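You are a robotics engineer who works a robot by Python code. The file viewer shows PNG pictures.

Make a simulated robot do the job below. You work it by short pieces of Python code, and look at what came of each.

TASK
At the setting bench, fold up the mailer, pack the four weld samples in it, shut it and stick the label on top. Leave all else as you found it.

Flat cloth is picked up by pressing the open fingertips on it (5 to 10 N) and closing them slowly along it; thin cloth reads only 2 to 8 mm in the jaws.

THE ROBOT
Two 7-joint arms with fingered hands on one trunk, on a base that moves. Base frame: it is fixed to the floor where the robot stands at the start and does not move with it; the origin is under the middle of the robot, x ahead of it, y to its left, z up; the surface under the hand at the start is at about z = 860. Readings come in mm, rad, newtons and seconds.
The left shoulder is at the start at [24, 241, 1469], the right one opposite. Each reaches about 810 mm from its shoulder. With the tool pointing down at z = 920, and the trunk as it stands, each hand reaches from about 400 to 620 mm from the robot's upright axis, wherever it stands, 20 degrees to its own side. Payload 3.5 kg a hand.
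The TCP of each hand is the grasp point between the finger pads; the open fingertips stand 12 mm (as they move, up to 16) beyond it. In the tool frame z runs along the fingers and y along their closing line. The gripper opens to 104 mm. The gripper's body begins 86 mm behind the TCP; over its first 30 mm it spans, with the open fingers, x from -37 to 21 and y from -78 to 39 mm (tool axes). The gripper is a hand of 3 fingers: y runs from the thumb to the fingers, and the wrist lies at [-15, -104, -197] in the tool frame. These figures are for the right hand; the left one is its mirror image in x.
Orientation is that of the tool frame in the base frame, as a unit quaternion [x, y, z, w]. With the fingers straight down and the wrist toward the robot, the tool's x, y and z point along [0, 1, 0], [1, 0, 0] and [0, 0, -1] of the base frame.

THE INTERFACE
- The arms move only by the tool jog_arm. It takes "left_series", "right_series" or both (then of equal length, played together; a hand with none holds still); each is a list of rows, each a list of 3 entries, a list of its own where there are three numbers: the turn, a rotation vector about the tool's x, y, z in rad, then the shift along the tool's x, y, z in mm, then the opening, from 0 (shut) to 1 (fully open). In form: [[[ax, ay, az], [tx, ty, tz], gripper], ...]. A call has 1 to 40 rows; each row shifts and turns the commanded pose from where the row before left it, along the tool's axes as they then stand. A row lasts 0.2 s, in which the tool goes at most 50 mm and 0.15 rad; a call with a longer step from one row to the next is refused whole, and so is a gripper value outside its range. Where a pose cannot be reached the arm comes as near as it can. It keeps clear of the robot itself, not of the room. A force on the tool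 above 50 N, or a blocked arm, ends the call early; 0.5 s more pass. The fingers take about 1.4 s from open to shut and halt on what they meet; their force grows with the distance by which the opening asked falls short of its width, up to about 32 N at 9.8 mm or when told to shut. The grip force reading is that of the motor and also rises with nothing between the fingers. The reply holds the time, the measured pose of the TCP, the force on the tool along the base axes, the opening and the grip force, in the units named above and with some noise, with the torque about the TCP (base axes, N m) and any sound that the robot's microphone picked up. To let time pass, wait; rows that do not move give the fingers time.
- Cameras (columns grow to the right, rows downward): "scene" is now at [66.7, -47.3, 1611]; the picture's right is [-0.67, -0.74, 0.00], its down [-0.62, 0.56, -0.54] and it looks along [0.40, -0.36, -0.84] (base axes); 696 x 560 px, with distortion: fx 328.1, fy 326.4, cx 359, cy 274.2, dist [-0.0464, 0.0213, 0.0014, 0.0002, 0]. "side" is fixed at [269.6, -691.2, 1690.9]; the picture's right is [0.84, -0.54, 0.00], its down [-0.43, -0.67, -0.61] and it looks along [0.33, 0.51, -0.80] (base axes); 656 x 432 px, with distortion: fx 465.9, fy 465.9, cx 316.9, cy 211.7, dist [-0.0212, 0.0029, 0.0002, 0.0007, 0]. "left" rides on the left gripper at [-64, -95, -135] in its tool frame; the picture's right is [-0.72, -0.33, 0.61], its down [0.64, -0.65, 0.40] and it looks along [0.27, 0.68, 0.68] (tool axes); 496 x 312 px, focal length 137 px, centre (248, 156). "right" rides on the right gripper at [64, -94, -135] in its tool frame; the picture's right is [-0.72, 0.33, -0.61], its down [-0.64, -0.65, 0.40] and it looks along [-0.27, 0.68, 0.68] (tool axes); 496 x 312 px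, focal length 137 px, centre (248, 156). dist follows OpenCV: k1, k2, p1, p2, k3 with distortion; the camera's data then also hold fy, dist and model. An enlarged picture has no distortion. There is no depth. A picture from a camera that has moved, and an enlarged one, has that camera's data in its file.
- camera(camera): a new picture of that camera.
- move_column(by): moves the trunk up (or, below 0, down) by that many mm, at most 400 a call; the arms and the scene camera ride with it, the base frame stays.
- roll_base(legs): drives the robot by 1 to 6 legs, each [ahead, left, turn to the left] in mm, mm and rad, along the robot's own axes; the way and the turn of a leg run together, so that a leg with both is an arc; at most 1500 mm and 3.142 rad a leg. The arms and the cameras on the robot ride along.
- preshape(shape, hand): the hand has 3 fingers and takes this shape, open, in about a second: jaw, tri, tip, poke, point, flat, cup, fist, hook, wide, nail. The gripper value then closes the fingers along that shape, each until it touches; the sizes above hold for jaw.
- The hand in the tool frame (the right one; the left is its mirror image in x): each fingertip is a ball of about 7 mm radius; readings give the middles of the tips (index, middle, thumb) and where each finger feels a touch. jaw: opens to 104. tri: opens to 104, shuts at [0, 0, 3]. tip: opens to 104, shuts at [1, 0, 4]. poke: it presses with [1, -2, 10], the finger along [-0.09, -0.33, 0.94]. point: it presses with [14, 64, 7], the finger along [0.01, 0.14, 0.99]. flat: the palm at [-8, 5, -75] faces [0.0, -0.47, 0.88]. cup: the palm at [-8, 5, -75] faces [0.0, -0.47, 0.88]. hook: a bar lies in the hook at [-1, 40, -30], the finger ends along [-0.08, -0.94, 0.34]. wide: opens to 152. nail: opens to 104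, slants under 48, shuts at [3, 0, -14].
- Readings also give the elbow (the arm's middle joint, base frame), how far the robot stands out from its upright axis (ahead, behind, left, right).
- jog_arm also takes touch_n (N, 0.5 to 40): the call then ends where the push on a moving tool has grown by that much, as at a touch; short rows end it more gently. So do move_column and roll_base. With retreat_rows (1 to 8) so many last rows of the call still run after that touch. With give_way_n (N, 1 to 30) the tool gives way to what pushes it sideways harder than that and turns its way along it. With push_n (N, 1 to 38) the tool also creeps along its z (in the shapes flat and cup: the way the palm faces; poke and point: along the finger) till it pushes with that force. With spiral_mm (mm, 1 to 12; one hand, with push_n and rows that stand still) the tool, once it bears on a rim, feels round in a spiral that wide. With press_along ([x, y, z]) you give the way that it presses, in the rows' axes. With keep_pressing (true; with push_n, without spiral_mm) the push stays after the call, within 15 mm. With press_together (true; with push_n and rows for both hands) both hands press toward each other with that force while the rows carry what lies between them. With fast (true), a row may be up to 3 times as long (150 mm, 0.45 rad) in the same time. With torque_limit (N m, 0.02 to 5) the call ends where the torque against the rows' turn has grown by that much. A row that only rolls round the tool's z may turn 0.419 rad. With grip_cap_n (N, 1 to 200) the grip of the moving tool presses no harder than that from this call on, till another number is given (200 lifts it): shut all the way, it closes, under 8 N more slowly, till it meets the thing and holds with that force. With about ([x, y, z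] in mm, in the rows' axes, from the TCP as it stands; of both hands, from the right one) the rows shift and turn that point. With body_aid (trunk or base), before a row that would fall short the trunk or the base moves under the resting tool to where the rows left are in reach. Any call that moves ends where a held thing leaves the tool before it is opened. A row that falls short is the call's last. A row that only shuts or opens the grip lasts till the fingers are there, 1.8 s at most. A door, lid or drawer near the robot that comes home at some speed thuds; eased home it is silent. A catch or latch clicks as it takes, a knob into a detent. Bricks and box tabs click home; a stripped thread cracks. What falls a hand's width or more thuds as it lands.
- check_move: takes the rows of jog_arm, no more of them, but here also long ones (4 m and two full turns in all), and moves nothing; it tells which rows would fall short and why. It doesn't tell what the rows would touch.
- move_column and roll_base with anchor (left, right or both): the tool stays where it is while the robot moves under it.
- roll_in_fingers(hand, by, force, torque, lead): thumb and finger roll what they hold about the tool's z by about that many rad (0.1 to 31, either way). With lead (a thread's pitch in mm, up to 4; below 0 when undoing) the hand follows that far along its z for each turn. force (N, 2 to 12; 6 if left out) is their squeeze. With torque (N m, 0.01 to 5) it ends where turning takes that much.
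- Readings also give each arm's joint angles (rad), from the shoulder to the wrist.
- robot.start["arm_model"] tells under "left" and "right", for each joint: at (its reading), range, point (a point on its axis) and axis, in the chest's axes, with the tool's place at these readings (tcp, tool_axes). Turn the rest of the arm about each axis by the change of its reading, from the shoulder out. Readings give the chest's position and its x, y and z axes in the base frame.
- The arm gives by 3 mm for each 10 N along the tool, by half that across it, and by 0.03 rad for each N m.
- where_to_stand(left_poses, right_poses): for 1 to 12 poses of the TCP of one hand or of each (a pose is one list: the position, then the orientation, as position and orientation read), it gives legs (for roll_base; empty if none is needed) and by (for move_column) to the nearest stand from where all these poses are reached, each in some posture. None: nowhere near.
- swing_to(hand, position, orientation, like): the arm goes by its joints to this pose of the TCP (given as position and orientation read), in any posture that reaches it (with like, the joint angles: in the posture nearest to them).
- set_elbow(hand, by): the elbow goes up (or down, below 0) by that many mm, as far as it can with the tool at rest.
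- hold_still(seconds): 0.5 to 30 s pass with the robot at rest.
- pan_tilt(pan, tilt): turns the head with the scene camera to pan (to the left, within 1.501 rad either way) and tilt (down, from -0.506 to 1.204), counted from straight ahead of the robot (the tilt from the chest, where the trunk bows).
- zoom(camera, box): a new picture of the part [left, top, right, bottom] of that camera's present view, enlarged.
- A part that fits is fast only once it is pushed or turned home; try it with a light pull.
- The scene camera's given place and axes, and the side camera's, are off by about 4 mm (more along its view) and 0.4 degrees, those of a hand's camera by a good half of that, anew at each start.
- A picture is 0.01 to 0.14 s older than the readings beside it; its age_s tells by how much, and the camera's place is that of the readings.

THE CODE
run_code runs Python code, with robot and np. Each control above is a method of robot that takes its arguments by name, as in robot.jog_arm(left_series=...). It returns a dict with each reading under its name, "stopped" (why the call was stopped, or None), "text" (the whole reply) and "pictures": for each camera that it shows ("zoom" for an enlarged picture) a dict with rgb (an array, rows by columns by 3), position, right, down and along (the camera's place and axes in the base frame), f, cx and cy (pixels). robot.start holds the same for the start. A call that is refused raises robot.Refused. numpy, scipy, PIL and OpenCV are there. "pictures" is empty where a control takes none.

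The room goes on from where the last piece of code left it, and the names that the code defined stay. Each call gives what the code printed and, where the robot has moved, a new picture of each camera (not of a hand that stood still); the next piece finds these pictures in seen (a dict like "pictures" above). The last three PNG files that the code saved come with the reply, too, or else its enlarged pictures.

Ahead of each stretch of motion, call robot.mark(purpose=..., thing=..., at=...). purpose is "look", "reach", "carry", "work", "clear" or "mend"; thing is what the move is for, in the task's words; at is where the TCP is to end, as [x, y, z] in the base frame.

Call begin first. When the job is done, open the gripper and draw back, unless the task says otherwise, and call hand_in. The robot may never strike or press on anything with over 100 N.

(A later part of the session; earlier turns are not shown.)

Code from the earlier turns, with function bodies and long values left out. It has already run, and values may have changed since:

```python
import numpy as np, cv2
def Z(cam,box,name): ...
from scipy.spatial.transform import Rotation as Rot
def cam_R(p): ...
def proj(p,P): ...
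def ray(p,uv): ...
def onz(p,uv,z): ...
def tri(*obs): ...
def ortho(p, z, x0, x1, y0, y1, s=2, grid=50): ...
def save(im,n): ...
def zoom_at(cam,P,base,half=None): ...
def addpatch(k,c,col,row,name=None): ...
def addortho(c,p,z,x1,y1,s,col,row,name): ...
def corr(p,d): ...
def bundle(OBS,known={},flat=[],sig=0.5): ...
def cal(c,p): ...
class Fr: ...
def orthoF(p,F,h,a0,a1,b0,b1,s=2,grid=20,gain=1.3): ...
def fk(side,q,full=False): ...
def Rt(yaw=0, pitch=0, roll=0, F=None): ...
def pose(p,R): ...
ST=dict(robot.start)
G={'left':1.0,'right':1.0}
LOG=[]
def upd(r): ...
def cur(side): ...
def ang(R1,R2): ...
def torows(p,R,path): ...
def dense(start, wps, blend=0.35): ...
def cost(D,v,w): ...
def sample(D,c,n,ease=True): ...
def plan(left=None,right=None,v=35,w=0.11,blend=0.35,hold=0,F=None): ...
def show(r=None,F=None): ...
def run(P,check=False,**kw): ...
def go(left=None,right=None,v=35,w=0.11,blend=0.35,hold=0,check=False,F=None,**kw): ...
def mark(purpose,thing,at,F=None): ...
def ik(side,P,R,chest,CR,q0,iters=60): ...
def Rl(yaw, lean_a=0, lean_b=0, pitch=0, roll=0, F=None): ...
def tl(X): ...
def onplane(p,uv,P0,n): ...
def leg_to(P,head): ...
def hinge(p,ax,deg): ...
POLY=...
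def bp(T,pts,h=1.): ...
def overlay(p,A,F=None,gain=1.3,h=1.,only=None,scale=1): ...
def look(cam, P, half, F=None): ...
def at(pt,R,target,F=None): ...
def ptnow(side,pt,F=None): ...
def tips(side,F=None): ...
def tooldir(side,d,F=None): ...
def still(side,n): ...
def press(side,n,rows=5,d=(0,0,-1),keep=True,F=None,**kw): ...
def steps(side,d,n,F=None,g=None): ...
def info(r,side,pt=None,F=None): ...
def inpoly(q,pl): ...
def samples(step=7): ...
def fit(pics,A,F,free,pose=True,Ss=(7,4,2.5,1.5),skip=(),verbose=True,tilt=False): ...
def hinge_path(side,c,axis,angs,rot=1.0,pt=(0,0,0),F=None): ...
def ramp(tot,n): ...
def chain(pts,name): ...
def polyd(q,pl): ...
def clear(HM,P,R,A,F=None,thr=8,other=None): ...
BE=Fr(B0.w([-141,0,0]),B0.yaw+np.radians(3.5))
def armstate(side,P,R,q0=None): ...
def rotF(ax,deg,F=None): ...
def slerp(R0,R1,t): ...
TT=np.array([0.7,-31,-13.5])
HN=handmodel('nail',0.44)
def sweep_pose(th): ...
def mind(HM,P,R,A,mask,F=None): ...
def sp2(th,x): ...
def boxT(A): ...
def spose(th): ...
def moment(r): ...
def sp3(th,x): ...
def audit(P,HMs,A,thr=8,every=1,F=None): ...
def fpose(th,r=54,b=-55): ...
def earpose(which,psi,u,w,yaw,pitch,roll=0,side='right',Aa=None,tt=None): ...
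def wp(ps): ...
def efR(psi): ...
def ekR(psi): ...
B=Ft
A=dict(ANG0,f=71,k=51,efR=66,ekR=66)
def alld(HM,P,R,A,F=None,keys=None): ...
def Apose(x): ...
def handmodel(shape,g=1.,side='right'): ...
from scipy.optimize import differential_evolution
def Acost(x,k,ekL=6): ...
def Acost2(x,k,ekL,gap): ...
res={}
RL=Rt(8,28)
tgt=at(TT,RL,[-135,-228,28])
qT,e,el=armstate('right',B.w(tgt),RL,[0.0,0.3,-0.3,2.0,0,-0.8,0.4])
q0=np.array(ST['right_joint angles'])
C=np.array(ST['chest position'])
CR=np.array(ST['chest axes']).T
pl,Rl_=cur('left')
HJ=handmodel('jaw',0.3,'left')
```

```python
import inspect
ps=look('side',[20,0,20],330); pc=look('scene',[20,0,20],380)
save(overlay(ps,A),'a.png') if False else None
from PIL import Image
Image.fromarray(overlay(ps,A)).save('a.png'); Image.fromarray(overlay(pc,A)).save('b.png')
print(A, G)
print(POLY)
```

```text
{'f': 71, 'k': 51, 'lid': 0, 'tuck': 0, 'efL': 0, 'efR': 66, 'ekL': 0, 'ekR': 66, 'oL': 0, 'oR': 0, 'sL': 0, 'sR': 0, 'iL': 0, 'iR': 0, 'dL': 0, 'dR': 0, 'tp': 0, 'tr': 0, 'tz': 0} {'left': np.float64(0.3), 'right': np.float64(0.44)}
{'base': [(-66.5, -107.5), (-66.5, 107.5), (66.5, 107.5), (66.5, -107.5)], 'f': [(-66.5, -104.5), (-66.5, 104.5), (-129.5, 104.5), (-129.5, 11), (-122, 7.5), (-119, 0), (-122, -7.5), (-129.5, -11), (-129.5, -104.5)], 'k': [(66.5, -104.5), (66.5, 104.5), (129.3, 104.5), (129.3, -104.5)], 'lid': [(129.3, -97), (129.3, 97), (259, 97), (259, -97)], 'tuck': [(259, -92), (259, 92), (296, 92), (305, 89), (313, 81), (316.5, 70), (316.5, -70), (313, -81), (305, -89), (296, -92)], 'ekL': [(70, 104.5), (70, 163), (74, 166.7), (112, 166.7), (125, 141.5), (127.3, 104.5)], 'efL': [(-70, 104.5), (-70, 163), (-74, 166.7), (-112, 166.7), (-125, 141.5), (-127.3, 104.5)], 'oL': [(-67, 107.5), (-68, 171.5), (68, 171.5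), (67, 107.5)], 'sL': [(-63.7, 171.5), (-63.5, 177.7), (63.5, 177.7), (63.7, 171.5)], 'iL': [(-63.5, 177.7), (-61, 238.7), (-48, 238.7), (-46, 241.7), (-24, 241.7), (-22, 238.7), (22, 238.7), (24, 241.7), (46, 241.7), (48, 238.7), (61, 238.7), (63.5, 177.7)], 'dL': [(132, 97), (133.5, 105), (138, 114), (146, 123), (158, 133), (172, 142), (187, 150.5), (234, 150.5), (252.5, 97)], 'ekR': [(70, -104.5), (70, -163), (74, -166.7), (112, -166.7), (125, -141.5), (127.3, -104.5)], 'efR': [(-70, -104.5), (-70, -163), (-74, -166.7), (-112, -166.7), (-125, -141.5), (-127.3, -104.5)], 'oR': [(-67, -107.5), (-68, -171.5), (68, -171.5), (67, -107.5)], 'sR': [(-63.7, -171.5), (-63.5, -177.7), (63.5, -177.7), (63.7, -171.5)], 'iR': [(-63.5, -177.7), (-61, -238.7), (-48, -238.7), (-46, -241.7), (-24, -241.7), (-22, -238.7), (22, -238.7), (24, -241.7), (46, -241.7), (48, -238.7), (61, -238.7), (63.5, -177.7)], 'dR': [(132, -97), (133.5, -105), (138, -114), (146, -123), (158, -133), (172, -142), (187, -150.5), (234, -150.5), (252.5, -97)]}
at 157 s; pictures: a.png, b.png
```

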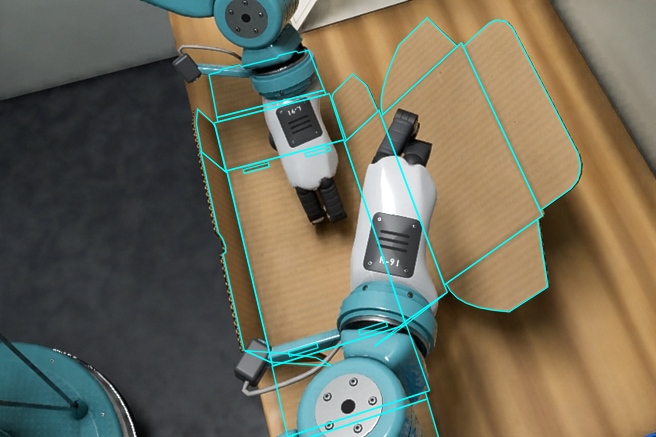

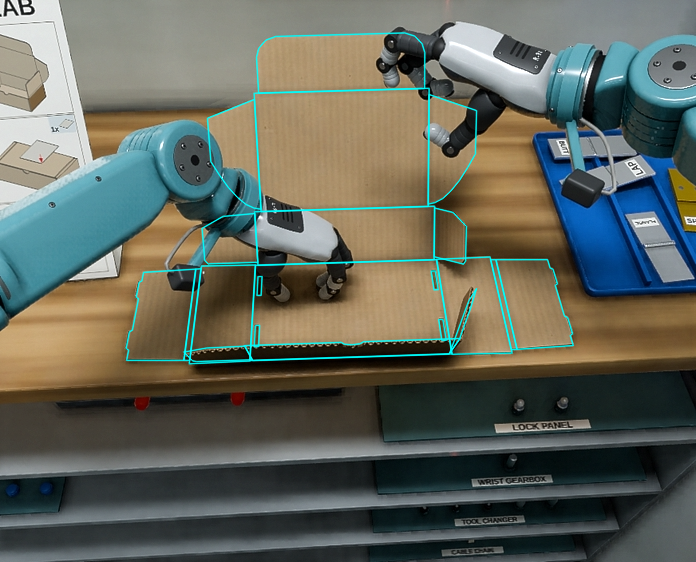

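```python
RL=Rt(8,28); tgt=at(TT,RL,[-135,-228,28]); qT=[-0.15,.46,-.22,2.02,.04,-.57,.38]
print(tgt)
mark('reach','mailer (right side flap)',tgt)
r=upd(robot.swing_to(hand='right',position=[float(x) for x in B.w(tgt)],orientation=[float(x) for x in Rot.from_matrix(RL).as_quat()],like=qT))
show(r); info(r,'right',TT); info(r,'left')
```

```text
[-101.5214 -224.0018   30.6338]
   left_touch: [[-10.2, 23.2, 12.2], -, [-3.5, -26.3, 12.6]]
left [13.8 49.4 15.6] F [-2.   1.3 22. ] w 29.0 gf 0.0 elb [-235.  296.  274.] q [ 1.06  0.24 -1.15  0.9   1.48 -0.94 -1.04]
right [-102.  -224.2   29.3] F [-0.3  0.4  0.7] w 44.7 gf 0.1 elb [-548. -349.  155.] q [-0.16  0.46 -0.22  2.01  0.03 -0.56  0.38]
right tips [[-81.5, -220.6, 56.0], [-126.2, -236.1, 68.4], [-134.6, -228.2, 28.0]] touch None meanF None [-135.4 -228.2   26.6]
left tips [[11.0, 26.3, 11.2], [28.8, 28.8, 13.4], [11.0, 73.4, 12.2]] touch [[-10.2, 23.2, 12.2], None, [-3.5, -26.3, 12.6]] meanF None
at 159 s; pictures: scene, right, left, side
```

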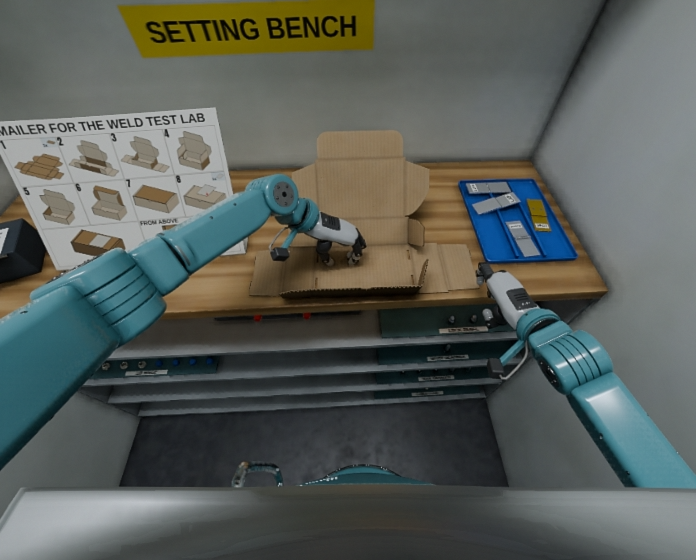

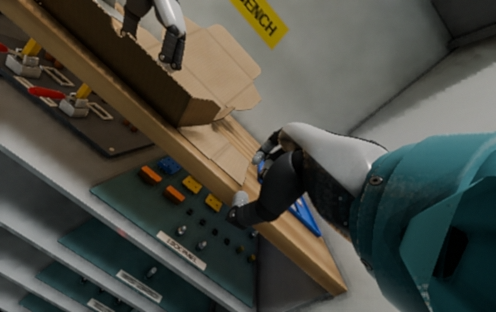

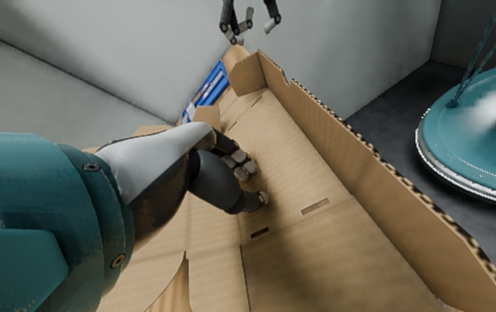

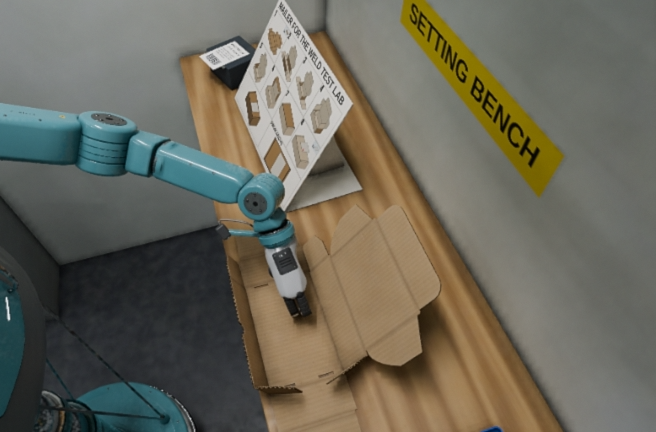

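```python
mark('work','mailer (slide it to the bench edge)',[-105,0,16])
r=upd(robot.jog_arm(left_series=steps('left',[0,0,13],2)+still('left',1))); show(r); info(r,'left')
Rp=Rt(-85,0,0)
P=plan(left=[([-10,20,24],Rp,0.6),([-50,0,16],Rp,0.8)],v=25)
audit(P,{'left':'jaw','right':'nail'},A)
run(P,check=True)
```

```text
left [12.8 52.2 15.8] F [-0.1 -0.2  0.7] w 30.7 gf 0.1 elb [-238.  298.  272.] q [ 1.06  0.25 -1.15  0.92  1.47 -0.95 -1.03]
right [-101.  -223.9   30. ] F [-0.4 -0.1  0. ] w 44.7 gf 0.1 elb [-548. -349.  155.] q [-0.15  0.46 -0.22  2.01  0.03 -0.56  0.38]
left tips [[10.3, 27.9, 10.8], [27.6, 31.6, 13.3], [9.0, 75.4, 12.4]] touch None meanF None 
0  | l e0 el[-234, 296, 272] {'indextip/base': 3.7, 'indextip/bench': 5.7, 'middle/base': 8.0, 'middletip/base': 4.4, 'middletip/bench': 6.4, 'thumbtip/base': 5.2, 'thumbtip/bench': 7.2}
1  | l e0 el[-233, 289, 273] {'indextip/base': 6.9, 'middletip/base': 7.1}
2  | l e0 el[-232, 284, 273] 
3  | l e0 el[-236, 288, 268] {'middletip/base': 7.6}
4  | l e0 el[-240, 295, 262] {'indextip/base': 4.6, 'indextip/bench': 6.6, 'middletip/base': 4.1, 'middletip/bench': 6.1, 'thumbtip/base': 5.6, 'thumbtip/bench': 7.6}
5  | l e0 el[-242, 297, 260] {'indextip/base': 3.0, 'indextip/bench': 5.0, 'middletip/base': 2.5, 'middletip/bench': 4.5, 'thumbtip/base': 4.0, 'thumbtip/bench': 6.0, 'thumbtip/f': 7.1}
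6 rows; every row is in reach
left fingertips at the last pose, as now bent (base frame): [[365.0, -380.0, 872.0], [383.0, -381.0, 872.0], [380.0, -335.0, 873.0]]
at 160 s; pictures: scene, left, side
```

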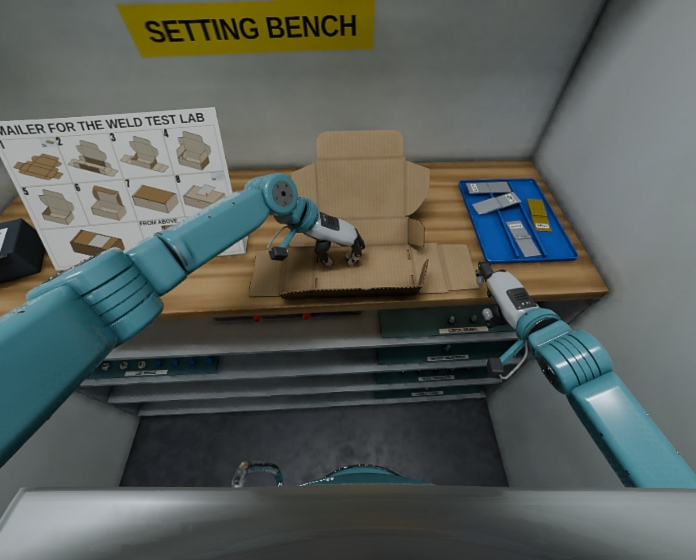

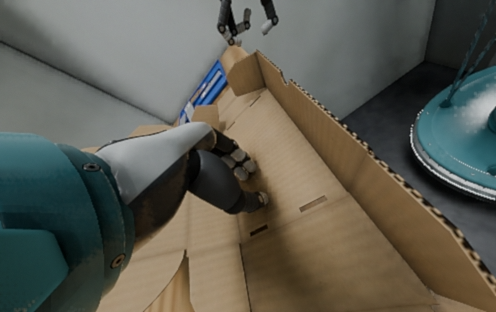

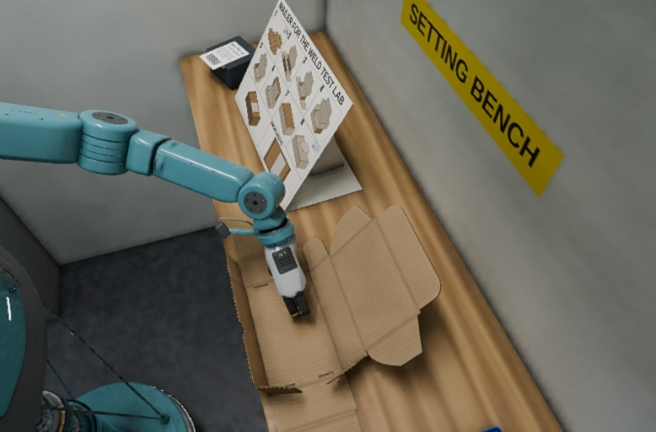

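```python
P=plan(left=[([-10,22,25],Rp,0.6),([-50,0,17.5],Rp,0.8)],v=22)
P['left']+=[(B.w([a,0,17.5]),Rp,0.8) for a in -50-ramp(55.5,9)]
r=run(P); show(r); info(r,'left')
ps=look('side',[-20,0,20],330); pc=look('scene',[-20,0,20],380)
Bn=Fr(B.w([-47,0,0])[:2],B.yaw+np.radians(1.3))
A1,B1=fit([ps,pc],A,Bn,['f','k','efR','ekR'])
save(overlay(ps,A1,B1),'a.png'); save(overlay(pc,A1,B1),'b.png')
print([B1.l(BE.w([0,b,0])).round(1) for b in (-230,0,230)])
```

```text
left [-104.7   -0.6   17.1] F [ 0.8  1.1 -0.1] w 82.3 gf 0.0 elb [-262.  331.  250.] q [ 0.95  0.36 -1.27  1.45  1.25 -0.94 -0.55]
right [-101.  -223.9   29.7] F [-0.7 -0.  -0.6] w 44.7 gf 0.1 elb [-548. -349.  155.] q [-0.15  0.46 -0.22  2.01  0.03 -0.56  0.38]
left tips [[-106.7, -48.7, 13.5], [-89.6, -48.3, 13.3], [-109.6, 47.5, 13.4]] touch None meanF None 
fit n 450 med 0.01 pose in B0 [-100.7   -2.2] yaw 4.21 {'f': 72.7, 'k': 50.4, 'efR': 65.4, 'ekR': 64.6}
[array([ -42.8, -224.8,    0. ]), array([-40. ,   5.2,   0. ]), array([-37.1, 235.1,   0. ])]
at 164 s; pictures: scene, left, side, a.png, b.png
```

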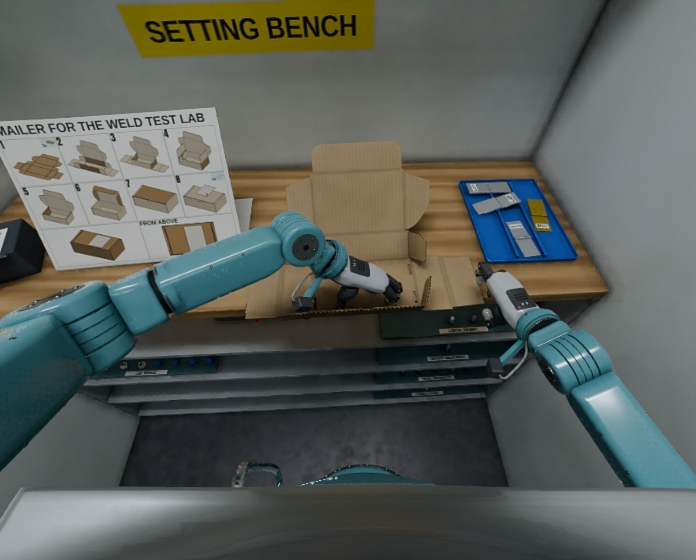

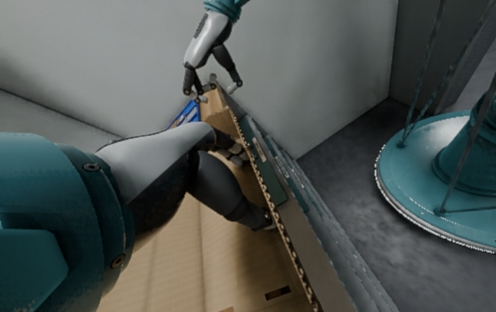

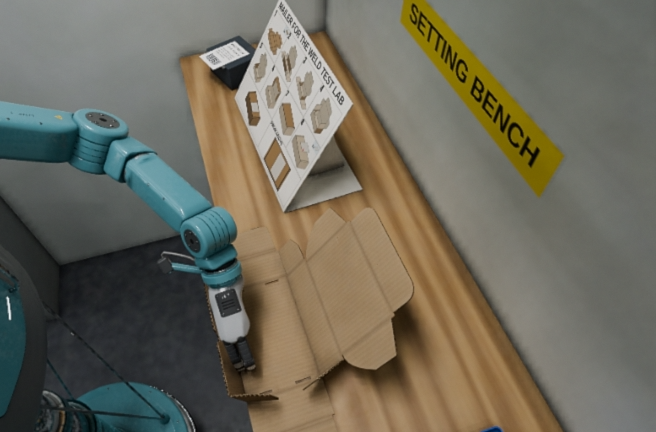

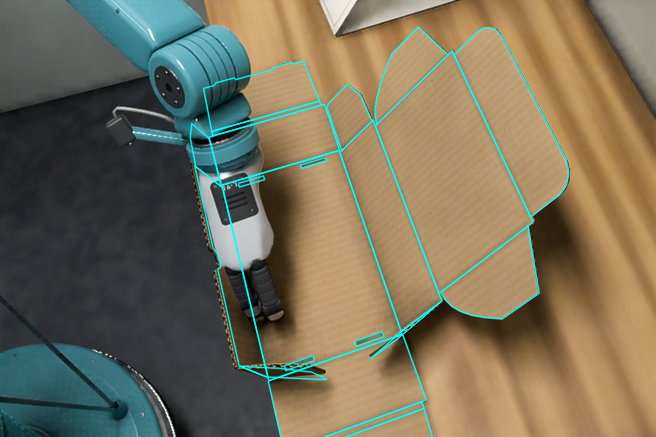

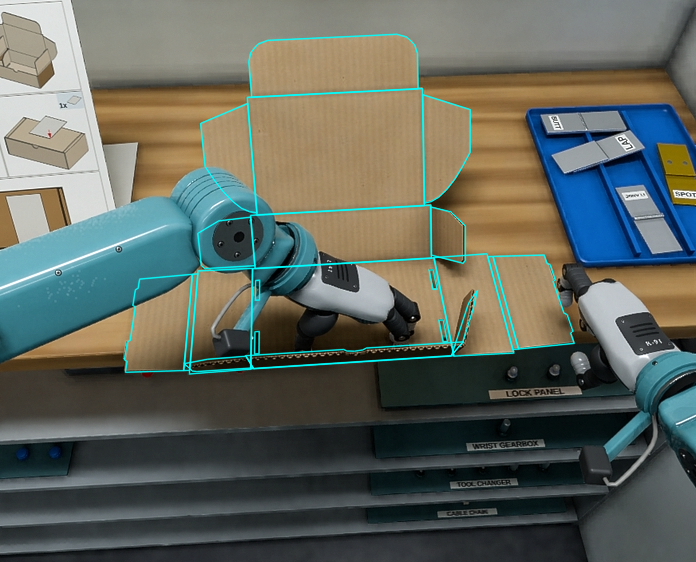

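```python
B=B1; A.update({k:float(A1[k]) for k in ['f','k','efR','ekR']})
print(tips('left'),ptnow('right',TT))
Rh=Rt(-82,0,0); RL=Rt(8,28)
def flaptip(th,a=-54,r=120.5,off=-8.5,m=-1):
    t=np.radians(th); return np.array([a,m*(107.5+r*np.cos(t)-off*np.sin(t)),1+r*np.sin(t)+off*np.cos(t)])
P=plan(left=[([-35,15,24],Rh,0.8),([-5,30,22],Rh,0.8),([-5,30,14],Rh,0.8)],
       right=[(at(TT,RL,[-84,-228,-5]),RL),(at(TT,RL,[-72,-228,-13]),RL),(at(TT,RL,[-54,-228,-12]),RL)],v=18)
audit(P,{'left':'jaw','right':'nail'},A)
run(P,check=True)
ths=list(ramp(98,16))
P2={'right':[(B.w(at(TT,RL,flaptip(t))),RL,G['right']) for t in ths]}
As=[dict(A,oR=min(t,90),efR=max(65,min(t+12,90)),ekR=max(65,min(t+12,90)),sR=max(0,t-90)*2) for t in ths]
audit(P2,{'left':'jaw','right':'nail'},As)
```

```text
[[-63.4 -47.9  13.5]
 [-46.2 -48.1  13.3]
 [-63.   48.4  13.4]] [ -97.3289 -226.0425   27.0171]
0  | l e0 el[-202, 339, 250] {'index/f': 6.8, 'indextip/base': 5.5, 'indextip/f': 5.0, 'middletip/base': 5.1, 'middletip/bench': 7.1, 'thumb/f': 5.6, 'thumbtip/base': 6.7, 'thumbtip/f': 4.2} | r e0 el[-514, -332, 155] 
1  | l e0 el[-201, 342, 252]  | r e0 el[-508, -333, 154] 
2  | l e0 el[-199, 343, 255]  | r e0 el[-501, -334, 154] 
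3  | l e0 el[-197, 341, 257]  | r e0 el[-490, -332, 152] {'indextip/iR': 7.3}
4  | l e0 el[-195, 337, 259] {'indextip/base': 7.4, 'middletip/base': 6.9} | r e0 el[-477, -332, 151] {'indextip/iR': 6.6, 'thumb/iR': 5.3, 'thumbtip/iR': 4.8}
5  | l e0 el[-196, 335, 257] {'index/base': 7.9, 'indextip/base': 1.0, 'indextip/bench': 3.0, 'middle/base': 6.8, 'middletip/base': 0.5, 'middletip/bench': 2.5, 'thumbtip/base': 2.0, 'thumbtip/bench': 4.0} | r e0 el[-471, -331, 151] {'indextip/iR': 6.9, 'thumb/iR': 4.3, 'thumbtip/iR': 4.5}
6 rows; every row is in reach
left fingertips at the last pose, as now bent (base frame): [[372.0, -374.0, 870.0], [389.0, -376.0, 870.0], [388.0, -278.0, 871.0]]
right fingertips at the last pose, as now bent (base frame): [[326.0, -570.0, 878.0], [279.0, -575.0, 891.0], [273.0, -564.0, 850.0]]
0  | r e0 el[-471, -335, 153] {'thumb/iR': -0.2, 'thumbtip/iR': -0.0}
1  | r e0 el[-471, -339, 155] {'thumb/iR': -0.1, 'thumbtip/iR': 0.0}
2  | r e0 el[-470, -341, 156] {'thumb/iR': -0.0, 'thumbtip/iR': 0.0}
3  | r e0 el[-468, -342, 156] {'thumb/iR': 0.1, 'thumbtip/iR': 0.0}
4  | r e0 el[-466, -341, 156] {'middle/iR': 7.3, 'thumb/iR': 0.1, 'thumbtip/iR': 0.0}
5  | r e0 el[-463, -339, 155] {'middle/iR': 6.4, 'thumb/iR': 0.2, 'thumbtip/iR': 0.0}
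6  | r e0 el[-459, -335, 153] {'middle/iR': 6.0, 'thumb/iR': 0.2, 'thumbtip/iR': 0.0}
7  | r e0 el[-455, -330, 151] {'middle/iR': 6.0, 'thumb/iR': 0.3, 'thumbtip/iR': 0.0}
8  | r e0 el[-450, -323, 149] {'indextip/iR': 7.8, 'middle/iR': 6.3, 'thumb/iR': 0.3, 'thumbtip/iR': 0.0}
9  | r e0 el[-446, -316, 146] {'indextip/iR': 7.4, 'middle/iR': 7.1, 'thumb/iR': 0.3, 'thumbtip/iR': 0.0}
10  | r e0 el[-441, -307, 143] {'indextip/iR': 7.3, 'thumb/iR': 0.4, 'thumbtip/iR': 0.0}
11  | r e0 el[-436, -297, 140] {'indextip/iR': 7.5, 'thumb/iR': 0.4, 'thumbtip/iR': 0.0}
12  | r e0 el[-432, -286, 138] {'thumb/iR': 0.4, 'thumbtip/iR': 0.0}
13  | r e0 el[-429, -275, 135] {'thumb/iR': 0.4, 'thumbtip/iR': 0.0}
14  | r e0 el[-426, -264, 133] {'thumb/iR': -0.2, 'thumbtip/iR': -0.5}
15  | r e0 el[-425, -257, 132] {'thumb/iR': -0.7, 'thumbtip/iR': -1.0}
at 164 s; pictures: scene, side
```

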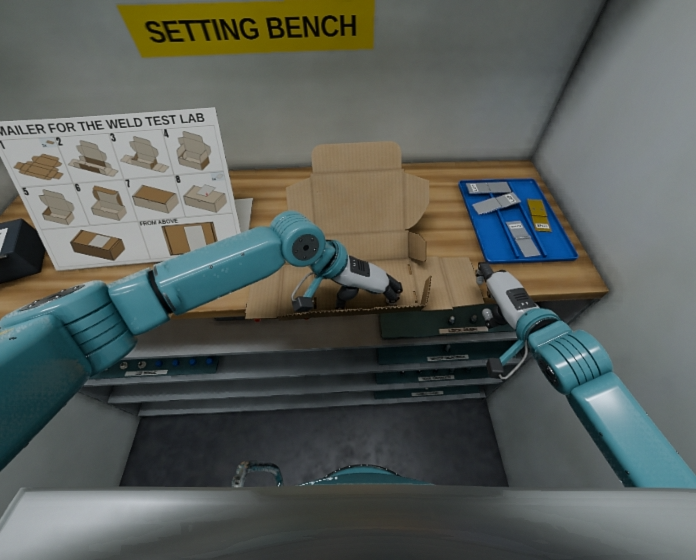

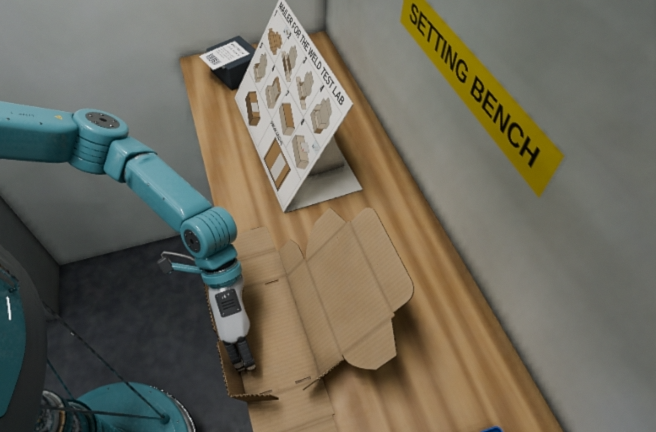

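```python
mark('reach','mailer (right side flap)',at(TT,RL,[-54,-227,-12]))
P=plan(left=[([-35,15,24],Rh,0.8),([-5,30,22],Rh,0.8),([-5,30,14.5],Rh,0.8)],
       right=[(at(TT,RL,[-84,-227,-5]),RL),(at(TT,RL,[-72,-227,-12.5]),RL),(at(TT,RL,[-54,-227,-11.5]),RL)],v=14)
r=run(P); show(r)
r=press('left',20,rows=4); info(r,'left'); info(r,'right',TT)
pr=look('right',[-54,-227,0],90); save(overlay(pr,A,only=['iR','oR']),'a.png')
```

```text
right_touch: [-, -, [-1.9, -26.3, -5.2]]
left [-5.6 30.3 15.2] F [ 0.  -0.4 -0.4] w 82.3 gf 0.0 elb [-199.  332.  255.] q [ 0.98  0.35 -1.2   1.24  1.36 -0.94 -0.71]
right [ -20.4 -223.4   -8.4] F [-2.3 -0.2 -0.5] w 44.9 gf 0.0 elb [-473. -327.  152.] q [ 0.01  0.44 -0.31  1.74  0.08 -0.43  0.35]
   left_mean force: [-1.45, 1.71, 14.83]
   left_touch: [-, [9.6, 47.0, 11.9], [-4.2, -56.9, 9.9]]
   right_mean force: [-2.5, 0.91, -0.35]
   right_touch: [-, -, [-2.4, -25.5, -6.0]]
left [-5.2 27.5 13.6] F [-3.3  3.6 21.1] w 83.0 gf 0.0 elb [-199.  331.  255.] q [ 0.97  0.34 -1.2   1.23  1.36 -0.92 -0.72]
right [ -20.6 -223.4   -8.3] F [-4.4 -0.3 -0.4] w 46.0 gf 0.0 elb [-470. -329.  150.] q [ 0.01  0.44 -0.31  1.74  0.08 -0.43  0.35]
left tips [[-4.9, -20.7, 11.0], [12.2, -16.5, 10.1], [-12.5, 78.2, 9.5]] touch [None, [9.6, 47.0, 11.9], [-4.2, -56.9, 9.9]] meanF [-1.82  1.3  14.83] 
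right tips [[-0.1, -219.8, 18.4], [-44.8, -235.1, 30.8], [-55.3, -227.2, -9.5]] touch [None, None, [-2.4, -25.5, -6.0]] meanF [-2.65  0.27 -0.35] [ -54.1 -227.2  -11. ]
at 167 s; pictures: scene, right, left, side, a.png
```

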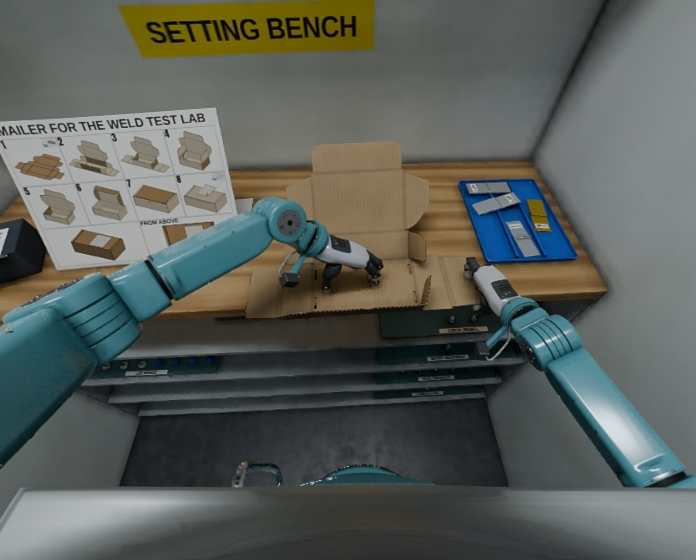

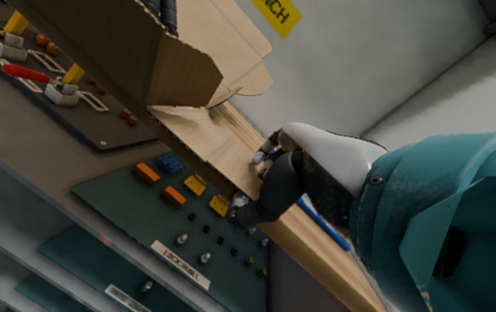

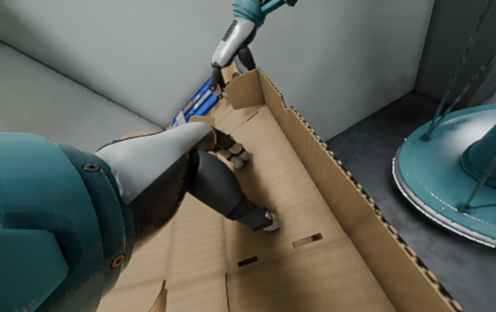

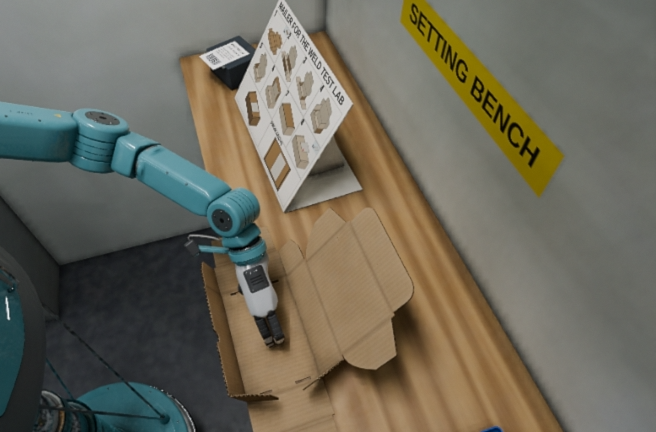

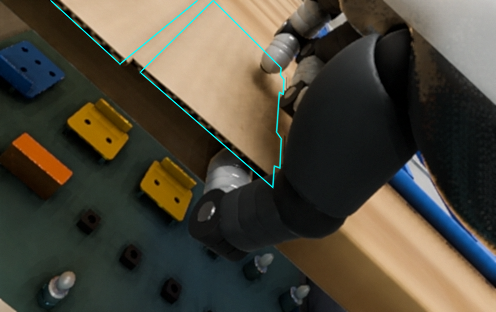

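```python
mark('work','mailer (fold up the right side wall)',at(TT,RL,flaptip(98,-53,119.5)))
ths=list(ramp(52,10))
P2={'right':[(B.w(at(TT,RL,flaptip(t,np.interp(t,[0,5,15],[-56,-56,-53.5]),119.5))),RL,G['right']) for t in ths]}
r=run(P2); show(r); info(r,'right',TT)
ps=look('side',[0,-120,40],220); pc=look('scene',[0,-120,40],260); pr=look('right',[-20,-150,60],130)
A1,B1=fit([ps,pc,pr],dict(A,oR=45,sR=5,iR=5),B,['oR','sR','iR','efR','ekR','f','k'])
save(overlay(ps,A1,B1),'a.png'); save(overlay(pc,A1,B1),'b.png'); save(overlay(pr,A1,B1),'c.png')
```

```text
left_touch: [[-9.7, 50.0, 10.7], [9.0, 50.6, 10.8], [-4.2, -56.7, 10.1]]
   right_touch: [-, -, [5.7, -28.5, -17.5]]
left [-4.3 28.6 14. ] F [-2.4  2.1 20.2] w 81.9 gf 5.5 elb [-198.  335.  255.] q [ 0.97  0.34 -1.2   1.23  1.36 -0.93 -0.72]
right [ -19.9 -184.3   92. ] F [-0.9 -1.5 -1.2] w 46.5 gf 0.1 elb [-450. -329.  152.] q [ 0.08  0.44 -0.32  2.07  0.09 -0.82  0.37]
right tips [[0.7, -181.0, 118.6], [-43.8, -196.6, 131.1], [-54.8, -189.3, 89.8]] touch [None, None, [5.7, -28.5, -17.5]] meanF None [ -53.4 -188.4   89.5]
fit n 437 med 0.05 pose in B0 [-100.    -2.6] yaw 4.22 {'oR': 46.3, 'sR': 16.1, 'iR': -4.9, 'efR': 70.2, 'ekR': 66.9, 'f': 70.6, 'k': 50.4}
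at 169 s; pictures: scene, right, side, a.png, b.png, c.png
```

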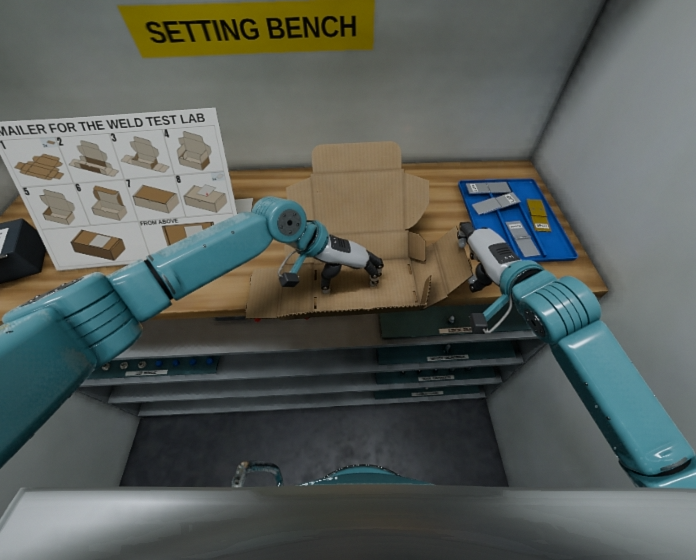

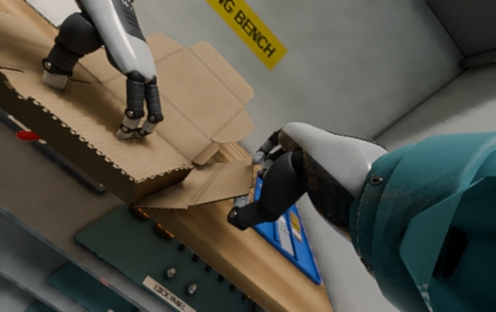

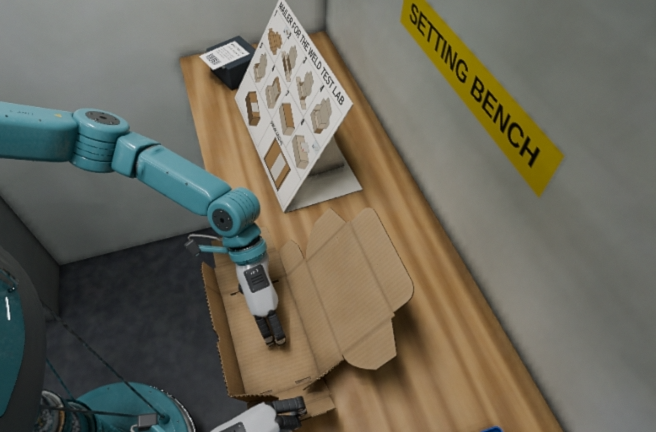

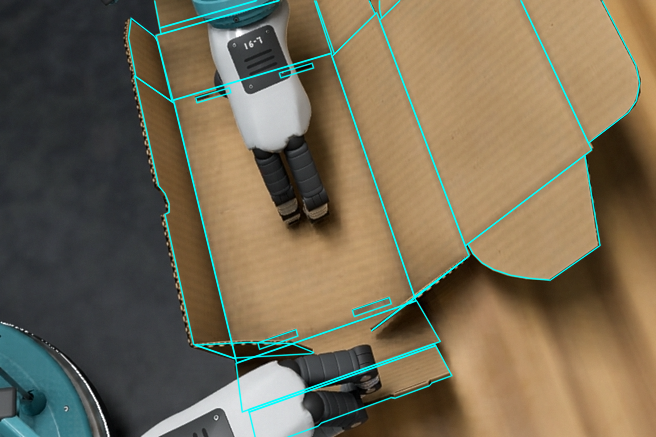

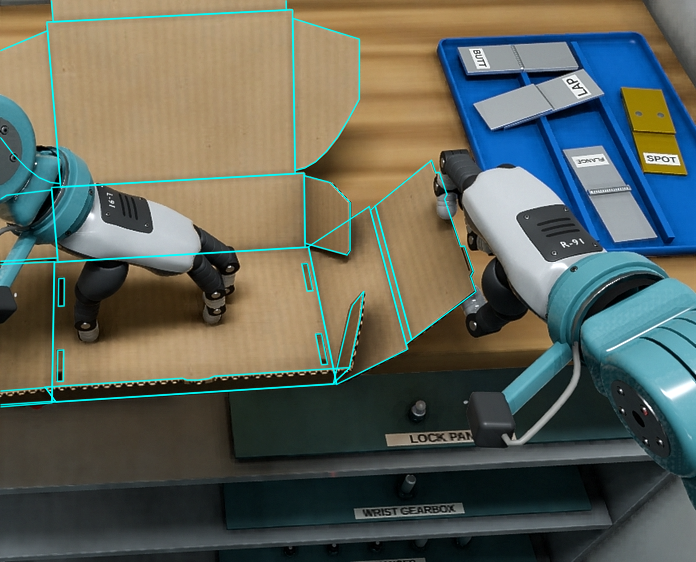

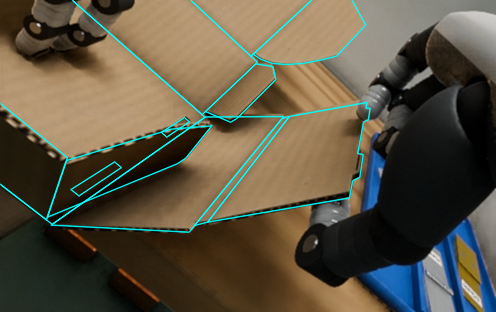

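```python
ths=list(52+ramp(46,9))
P2={'right':[(B.w(at(TT,RL,flaptip(t,-53,119))),RL,G['right']) for t in ths]}
r=run(P2); show(r); info(r,'right',TT)
ps=look('side',[0,-100,50],220); pc=look('scene',[0,-100,50],260); pr=look('right',[-20,-110,70],130); pl=look('left',[0,-107,60],150)
A1,B1=fit([ps,pc,pr,pl],dict(A,oR=88,sR=12,iR=8,efR=88,ekR=88),B,['oR','sR','iR','efR','ekR','f','k'])
save(overlay(pl,A1,B1),'a.png'); save(overlay(pc,A1,B1),'b.png'); save(overlay(pr,A1,B1),'c.png')
```

```text
left_touch: [-, [9.5, 49.0, 12.1], [-4.2, -57.4, 9.7]]
   right_touch: [-, -, [7.5, -26.4, -8.1]]
left [-2.4 25.5 13.8] F [-0.6 -1.  15.7] w 84.8 gf 4.8 elb [-196.  332.  253.] q [ 0.97  0.34 -1.2   1.23  1.36 -0.93 -0.72]
right [-19.6 -94.1 123.6] F [-1.2 -1.3  1.5] w 46.0 gf 0.0 elb [-422. -264.  133.] q [ 0.17  0.22 -0.5   2.12 -0.16 -1.03  0.42]
right tips [[0.8, -90.4, 150.3], [-43.8, -106.0, 162.7], [-53.6, -97.9, 121.8]] touch [None, None, [7.5, -26.4, -8.1]] meanF None [-53.1 -98.3 120.9]
fit n 334 med 0.06 pose in B0 [-100.    -2.5] yaw 4.15 {'oR': 91.4, 'sR': 38.2, 'iR': -26.3, 'efR': 85.2, 'ekR': 87.6, 'f': 66.2, 'k': 50.5}
at 172 s; pictures: scene, right, left, side, a.png, b.png, c.png
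```

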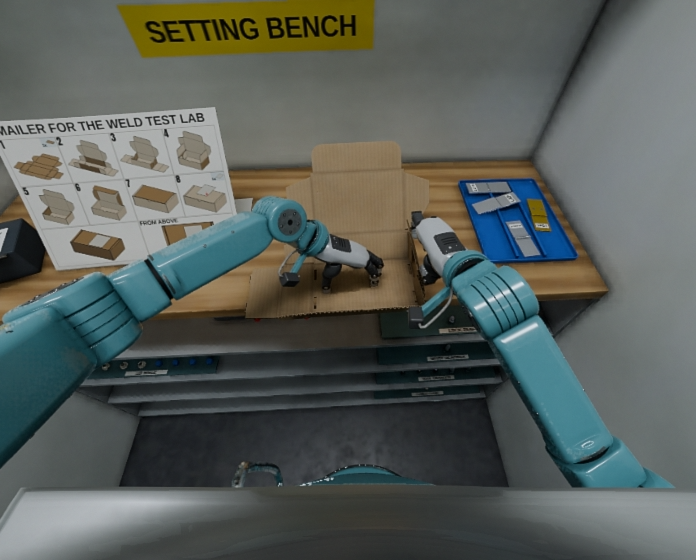

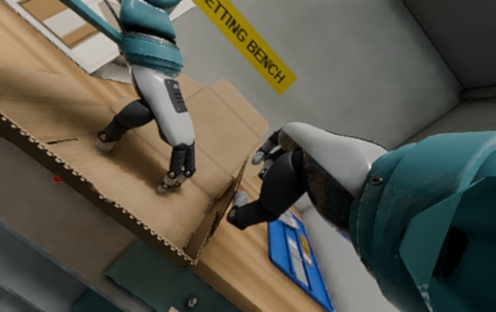

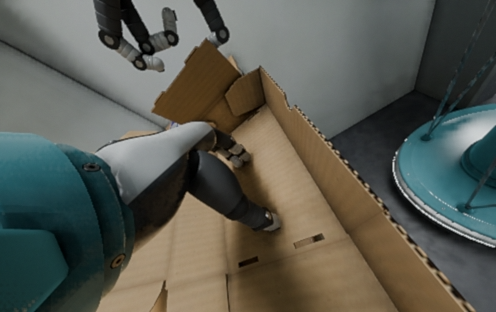

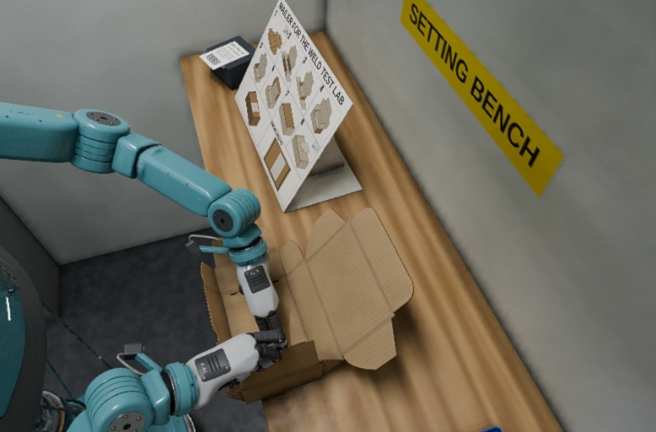

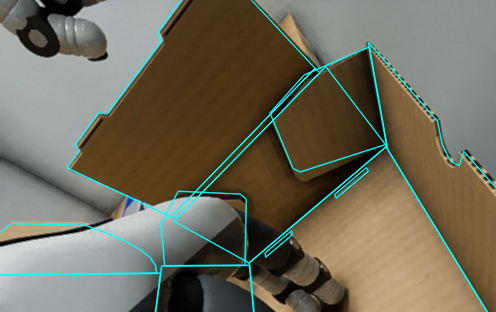

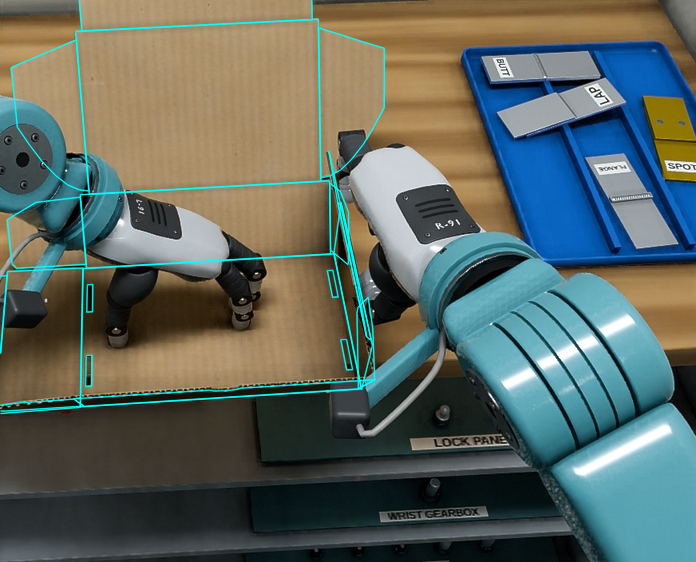

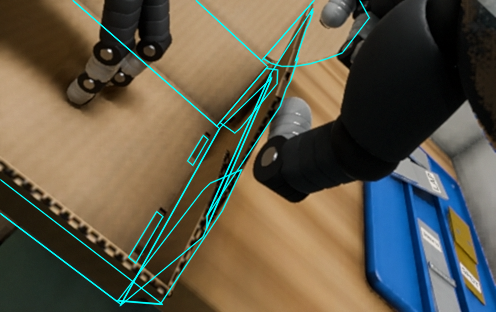

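```python
print(ST['right_fingertips'],ST['left_fingertips'])
A2=dict(A,oR=90,efR=90,ekR=90,f=81,k=81)
pl_,Rl_=cur('left')
for ph in (60,75,90,100,110,120,135):
    print(ph,{k:v for k,v in clear(handmodel('jaw',0.8,'left'),pl_,Rl_,dict(A2,sR=ph/2,iR=ph/2),B1,thr=25).items() if 'iR' in k})
for l in LOG:
    if 'right_fingertips' in l:
        ft=np.array(l['right_fingertips'])
        if ft[1][2]<-25: print(l['right_gripper_width'],ft.round(0).tolist())
```

```text
[[0.6, 30.9, -13.8], [-8.5, -4.2, -46.5], [1.1, -31.0, -14.5]] [[-5.9, 47.6, 5.0], [11.5, 47.5, 3.6], [-0.9, -50.9, 3.2]]
60 {}
75 {'middle/iR': 19.5}
90 {'index/iR': 18.6, 'middle/iR': 9.4}
100 {'index/iR': 15.9, 'middle/iR': 4.9}
110 {'index/iR': 16.4, 'middle/iR': 6.4}
120 {'index/iR': 19.2, 'middle/iR': 11.4}
135 {'middle/iR': 21.8}
98.5 [[2.0, 58.0, 3.0], [-9.0, -3.0, -42.0], [-0.0, -59.0, 1.0]]
39.4 [[2.0, 26.0, -14.0], [-9.0, -3.0, -49.0], [2.0, -26.0, -14.0]]
44.4 [[1.0, 30.0, -13.0], [-8.0, -4.0, -46.0], [1.0, -31.0, -14.0]]
44.4 [[1.0, 30.0, -13.0], [-8.0, -4.0, -46.0], [1.0, -31.0, -14.0]]
44.4 [[1.0, 30.0, -13.0], [-8.0, -4.0, -46.0], [1.0, -31.0, -14.0]]
44.8 [[1.0, 30.0, -13.0], [-8.0, -4.0, -46.0], [1.0, -31.0, -14.0]]
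44.8 [[1.0, 30.0, -13.0], [-8.0, -4.0, -46.0], [1.0, -31.0, -14.0]]
44.8 [[1.0, 30.0, -13.0], [-8.0, -4.0, -46.0], [1.0, -31.0, -14.0]]
44.8 [[1.0, 30.0, -13.0], [-8.0, -4.0, -46.0], [1.0, -31.0, -14.0]]
46.0 [[1.0, 32.0, -14.0], [-8.0, -4.0, -46.0], [1.0, -31.0, -14.0]]
44.8 [[1.0, 29.0, -14.0], [-8.0, -4.0, -46.0], [1.0, -31.0, -14.0]]
44.4 [[1.0, 29.0, -14.0], [-8.0, -4.0, -46.0], [1.0, -31.0, -14.0]]
44.4 [[1.0, 29.0, -14.0], [-8.0, -4.0, -46.0], [1.0, -31.0, -14.0]]
43.8 [[1.0, 29.0, -14.0], [-8.0, -4.0, -46.0], [1.0, -31.0, -14.0]]
46.2 [[1.0, 33.0, -13.0], [-8.0, -4.0, -46.0], [1.0, -31.0, -15.0]]
43.6 [[1.0, 29.0, -15.0], [-8.0, -4.0, -46.0], [1.0, -31.0, -14.0]]
44.1 [[1.0, 30.0, -14.0], [-8.0, -4.0, -46.0], [1.0, -31.0, -14.0]]
44.1 [[1.0, 30.0, -14.0], [-8.0, -4.0, -46.0], [1.0, -31.0, -14.0]]
44.1 [[1.0, 30.0, -14.0], [-8.0, -4.0, -46.0], [1.0, -31.0, -14.0]]
96.8 [[1.0, 58.0, 2.0], [-8.0, -4.0, -46.0], [-0.0, -60.0, 1.0]]
46.8 [[1.0, 31.0, -14.0], [-8.0, -4.0, -46.0], [1.0, -30.0, -14.0]]
45.8 [[1.0, 31.0, -14.0], [-8.0, -4.0, -46.0], [1.0, -32.0, -15.0]]
45.8 [[1.0, 31.0, -14.0], [-8.0, -4.0, -46.0], [1.0, -32.0, -15.0]]
48.0 [[1.0, 31.0, -14.0], [-8.0, -4.0, -46.0], [0.0, -31.0, -14.0]]
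45.5 [[1.0, 31.0, -14.0], [-8.0, -4.0, -46.0], [1.0, -31.0, -15.0]]
46.3 [[1.0, 31.0, -14.0], [-8.0, -4.0, -46.0], [2.0, -32.0, -15.0]]
45.7 [[1.0, 31.0, -14.0], [-8.0, -4.0, -46.0], [2.0, -32.0, -15.0]]
45.9 [[1.0, 31.0, -14.0], [-8.0, -4.0, -46.0], [2.0, -32.0, -15.0]]
46.7 [[1.0, 31.0, -14.0], [-8.0, -4.0, -46.0], [2.0, -32.0, -15.0]]
45.9 [[1.0, 31.0, -14.0], [-8.0, -4.0, -46.0], [2.0, -31.0, -15.0]]
44.9 [[1.0, 31.0, -14.0], [-8.0, -4.0, -46.0], [1.0, -31.0, -14.0]]
45.9 [[1.0, 31.0, -14.0], [-8.0, -4.0, -46.0], [1.0, -31.0, -15.0]]
45.3 [[1.0, 31.0, -14.0], [-8.0, -4.0, -46.0], [1.0, -30.0, -14.0]]
46.0 [[1.0, 31.0, -14.0], [-8.0, -4.0, -46.0], [1.0, -31.0, -15.0]]
46.0 [[1.0, 31.0, -14.0], [-8.0, -4.0, -46.0], [1.0, -31.0, -15.0]]
46.0 [[1.0, 31.0, -14.0], [-8.0, -4.0, -46.0], [1.0, -31.0, -15.0]]
46.0 [[1.0, 31.0, -14.0], [-8.0, -4.0, -46.0], [1.0, -31.0, -15.0]]
46.0 [[1.0, 31.0, -14.0], [-8.0, -4.0, -46.0], [1.0, -31.0, -15.0]]
46.0 [[1.0, 31.0, -14.0], [-8.0, -4.0, -46.0], [1.0, -31.0, -15.0]]
46.0 [[1.0, 31.0, -14.0], [-8.0, -4.0, -46.0], [0.0, -30.0, -16.0]]
45.1 [[1.0, 31.0, -14.0], [-8.0, -4.0, -46.0], [1.0, -31.0, -13.0]]
45.1 [[1.0, 31.0, -14.0], [-8.0, -4.0, -46.0], [1.0, -31.0, -13.0]]
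46.0 [[1.0, 31.0, -14.0], [-8.0, -4.0, -46.0], [1.0, -32.0, -15.0]]
46.0 [[1.0, 31.0, -14.0], [-8.0, -4.0, -46.0], [1.0, -32.0, -15.0]]
46.2 [[1.0, 31.0, -14.0], [-8.0, -4.0, -46.0], [1.0, -32.0, -15.0]]
44.7 [[1.0, 31.0, -14.0], [-8.0, -4.0, -46.0], [0.0, -31.0, -15.0]]
44.7 [[1.0, 31.0, -14.0], [-8.0, -4.0, -46.0], [1.0, -30.0, -14.0]]
44.7 [[1.0, 31.0, -14.0], [-8.0, -4.0, -46.0], [1.0, -30.0, -14.0]]
44.7 [[1.0, 31.0, -14.0], [-8.0, -4.0, -46.0], [1.0, -30.0, -14.0]]
44.9 [[1.0, 31.0, -14.0], [-8.0, -4.0, -46.0], [1.0, -31.0, -13.0]]
46.0 [[1.0, 31.0, -14.0], [-8.0, -4.0, -46.0], [1.0, -31.0, -15.0]]
46.5 [[1.0, 31.0, -14.0], [-8.0, -4.0, -46.0], [0.0, -32.0, -14.0]]
46.0 [[1.0, 31.0, -14.0], [-8.0, -4.0, -46.0], [1.0, -31.0, -14.0]]
at 172 s; pictures: none, as the robot has not moved
```

```python
B=B1
def rollA(ph,o=91,side='R',frac=0.6,**kw):
    s=min(ph*frac,92); d=dict(A); d.update({'o'+side:o,'s'+side:s,'i'+side:ph-s,'ef'+side:90,'ek'+side:90}); d.update(kw); return d
def rollpt(ph,a,rr=48.5,o=91,side='R',frac=0.6):
    m=-1 if side=='R' else 1
    return bp(boxT(rollA(ph,o,side,frac))['i'+side],[(a,m*(177.7+rr))],-7.5)[0]
print(rollpt(12,-53),ptnow('right',TT))
def poseA(ph):
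    R=Rt(np.interp(ph,[12,70],[8,4]),np.interp(ph,[12,30,80],[28,26,15]))
    return (B.w(at(TT,R,rollpt(ph,np.interp(ph,[12,75],[-53,-38])))),R,G['right'])
phs=np.arange(18,91,6)
PA={'right':[poseA(p) for p in phs]}
audit(PA,{'left':'jaw','right':'nail'},[rollA(p,f=np.interp(p,[20,70],[68,88]),k=np.interp(p,[20,70],[52,88])) for p in phs])
run(PA,check=True)
```

```text
[ -53.     -102.8708  120.2959] [-53.6846 -98.0222 120.8888]
0  | r e0 el[-419, -260, 135] {'thumb/iR': 0.3, 'thumbtip/iR': 0.0}
1  | r e0 el[-416, -253, 134] {'thumb/iR': 0.2, 'thumbtip/iR': 0.0}
2  | r e0 el[-413, -247, 134] {'thumb/iR': 0.2, 'thumbtip/iR': 0.0}
3  | r e0 el[-408, -241, 134] {'thumb/iR': 0.2, 'thumbtip/iR': 0.0}
4  | r e0 el[-404, -235, 135] {'thumb/iR': 0.2, 'thumbtip/iR': 0.0}
5  | r e0 el[-399, -229, 135] {'thumb/iR': 0.3, 'thumbtip/iR': 0.0}
6  | r e0 el[-396, -224, 136] {'thumb/iR': 0.4, 'thumbtip/iR': 0.0}
7  | r e0 el[-392, -219, 137] {'thumb/iR': 0.5, 'thumbtip/iR': 0.0}
8  | r e0 el[-388, -214, 138] {'hands indextip/middle': 37.8, 'thumb/iR': 0.6, 'thumbtip/iR': 0.0}
9  | r e0 el[-385, -211, 138] {'hands indextip/middle': 32.9, 'thumb/iR': 0.7, 'thumbtip/iR': -0.0}
10  | r e0 el[-382, -208, 139] {'hands indextip/middle': 27.9, 'thumb/iR': 0.8, 'thumbtip/iR': 0.0}
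11  | r e0 el[-382, -207, 139] {'hands indextip/middle': 23.7, 'thumb/iR': 0.8, 'thumbtip/iR': 0.0}
12  | r e0 el[-384, -206, 139] {'hands indextip/middle': 20.1, 'thumb/iR': 0.8, 'thumbtip/iR': -0.0}
13 rows; every row is in reach
right fingertips at the last pose, as now bent (base frame): [[389.0, -410.0, 953.0], [346.0, -412.0, 976.0], [331.0, -399.0, 938.0]]
at 172 s; pictures: scene, side
```

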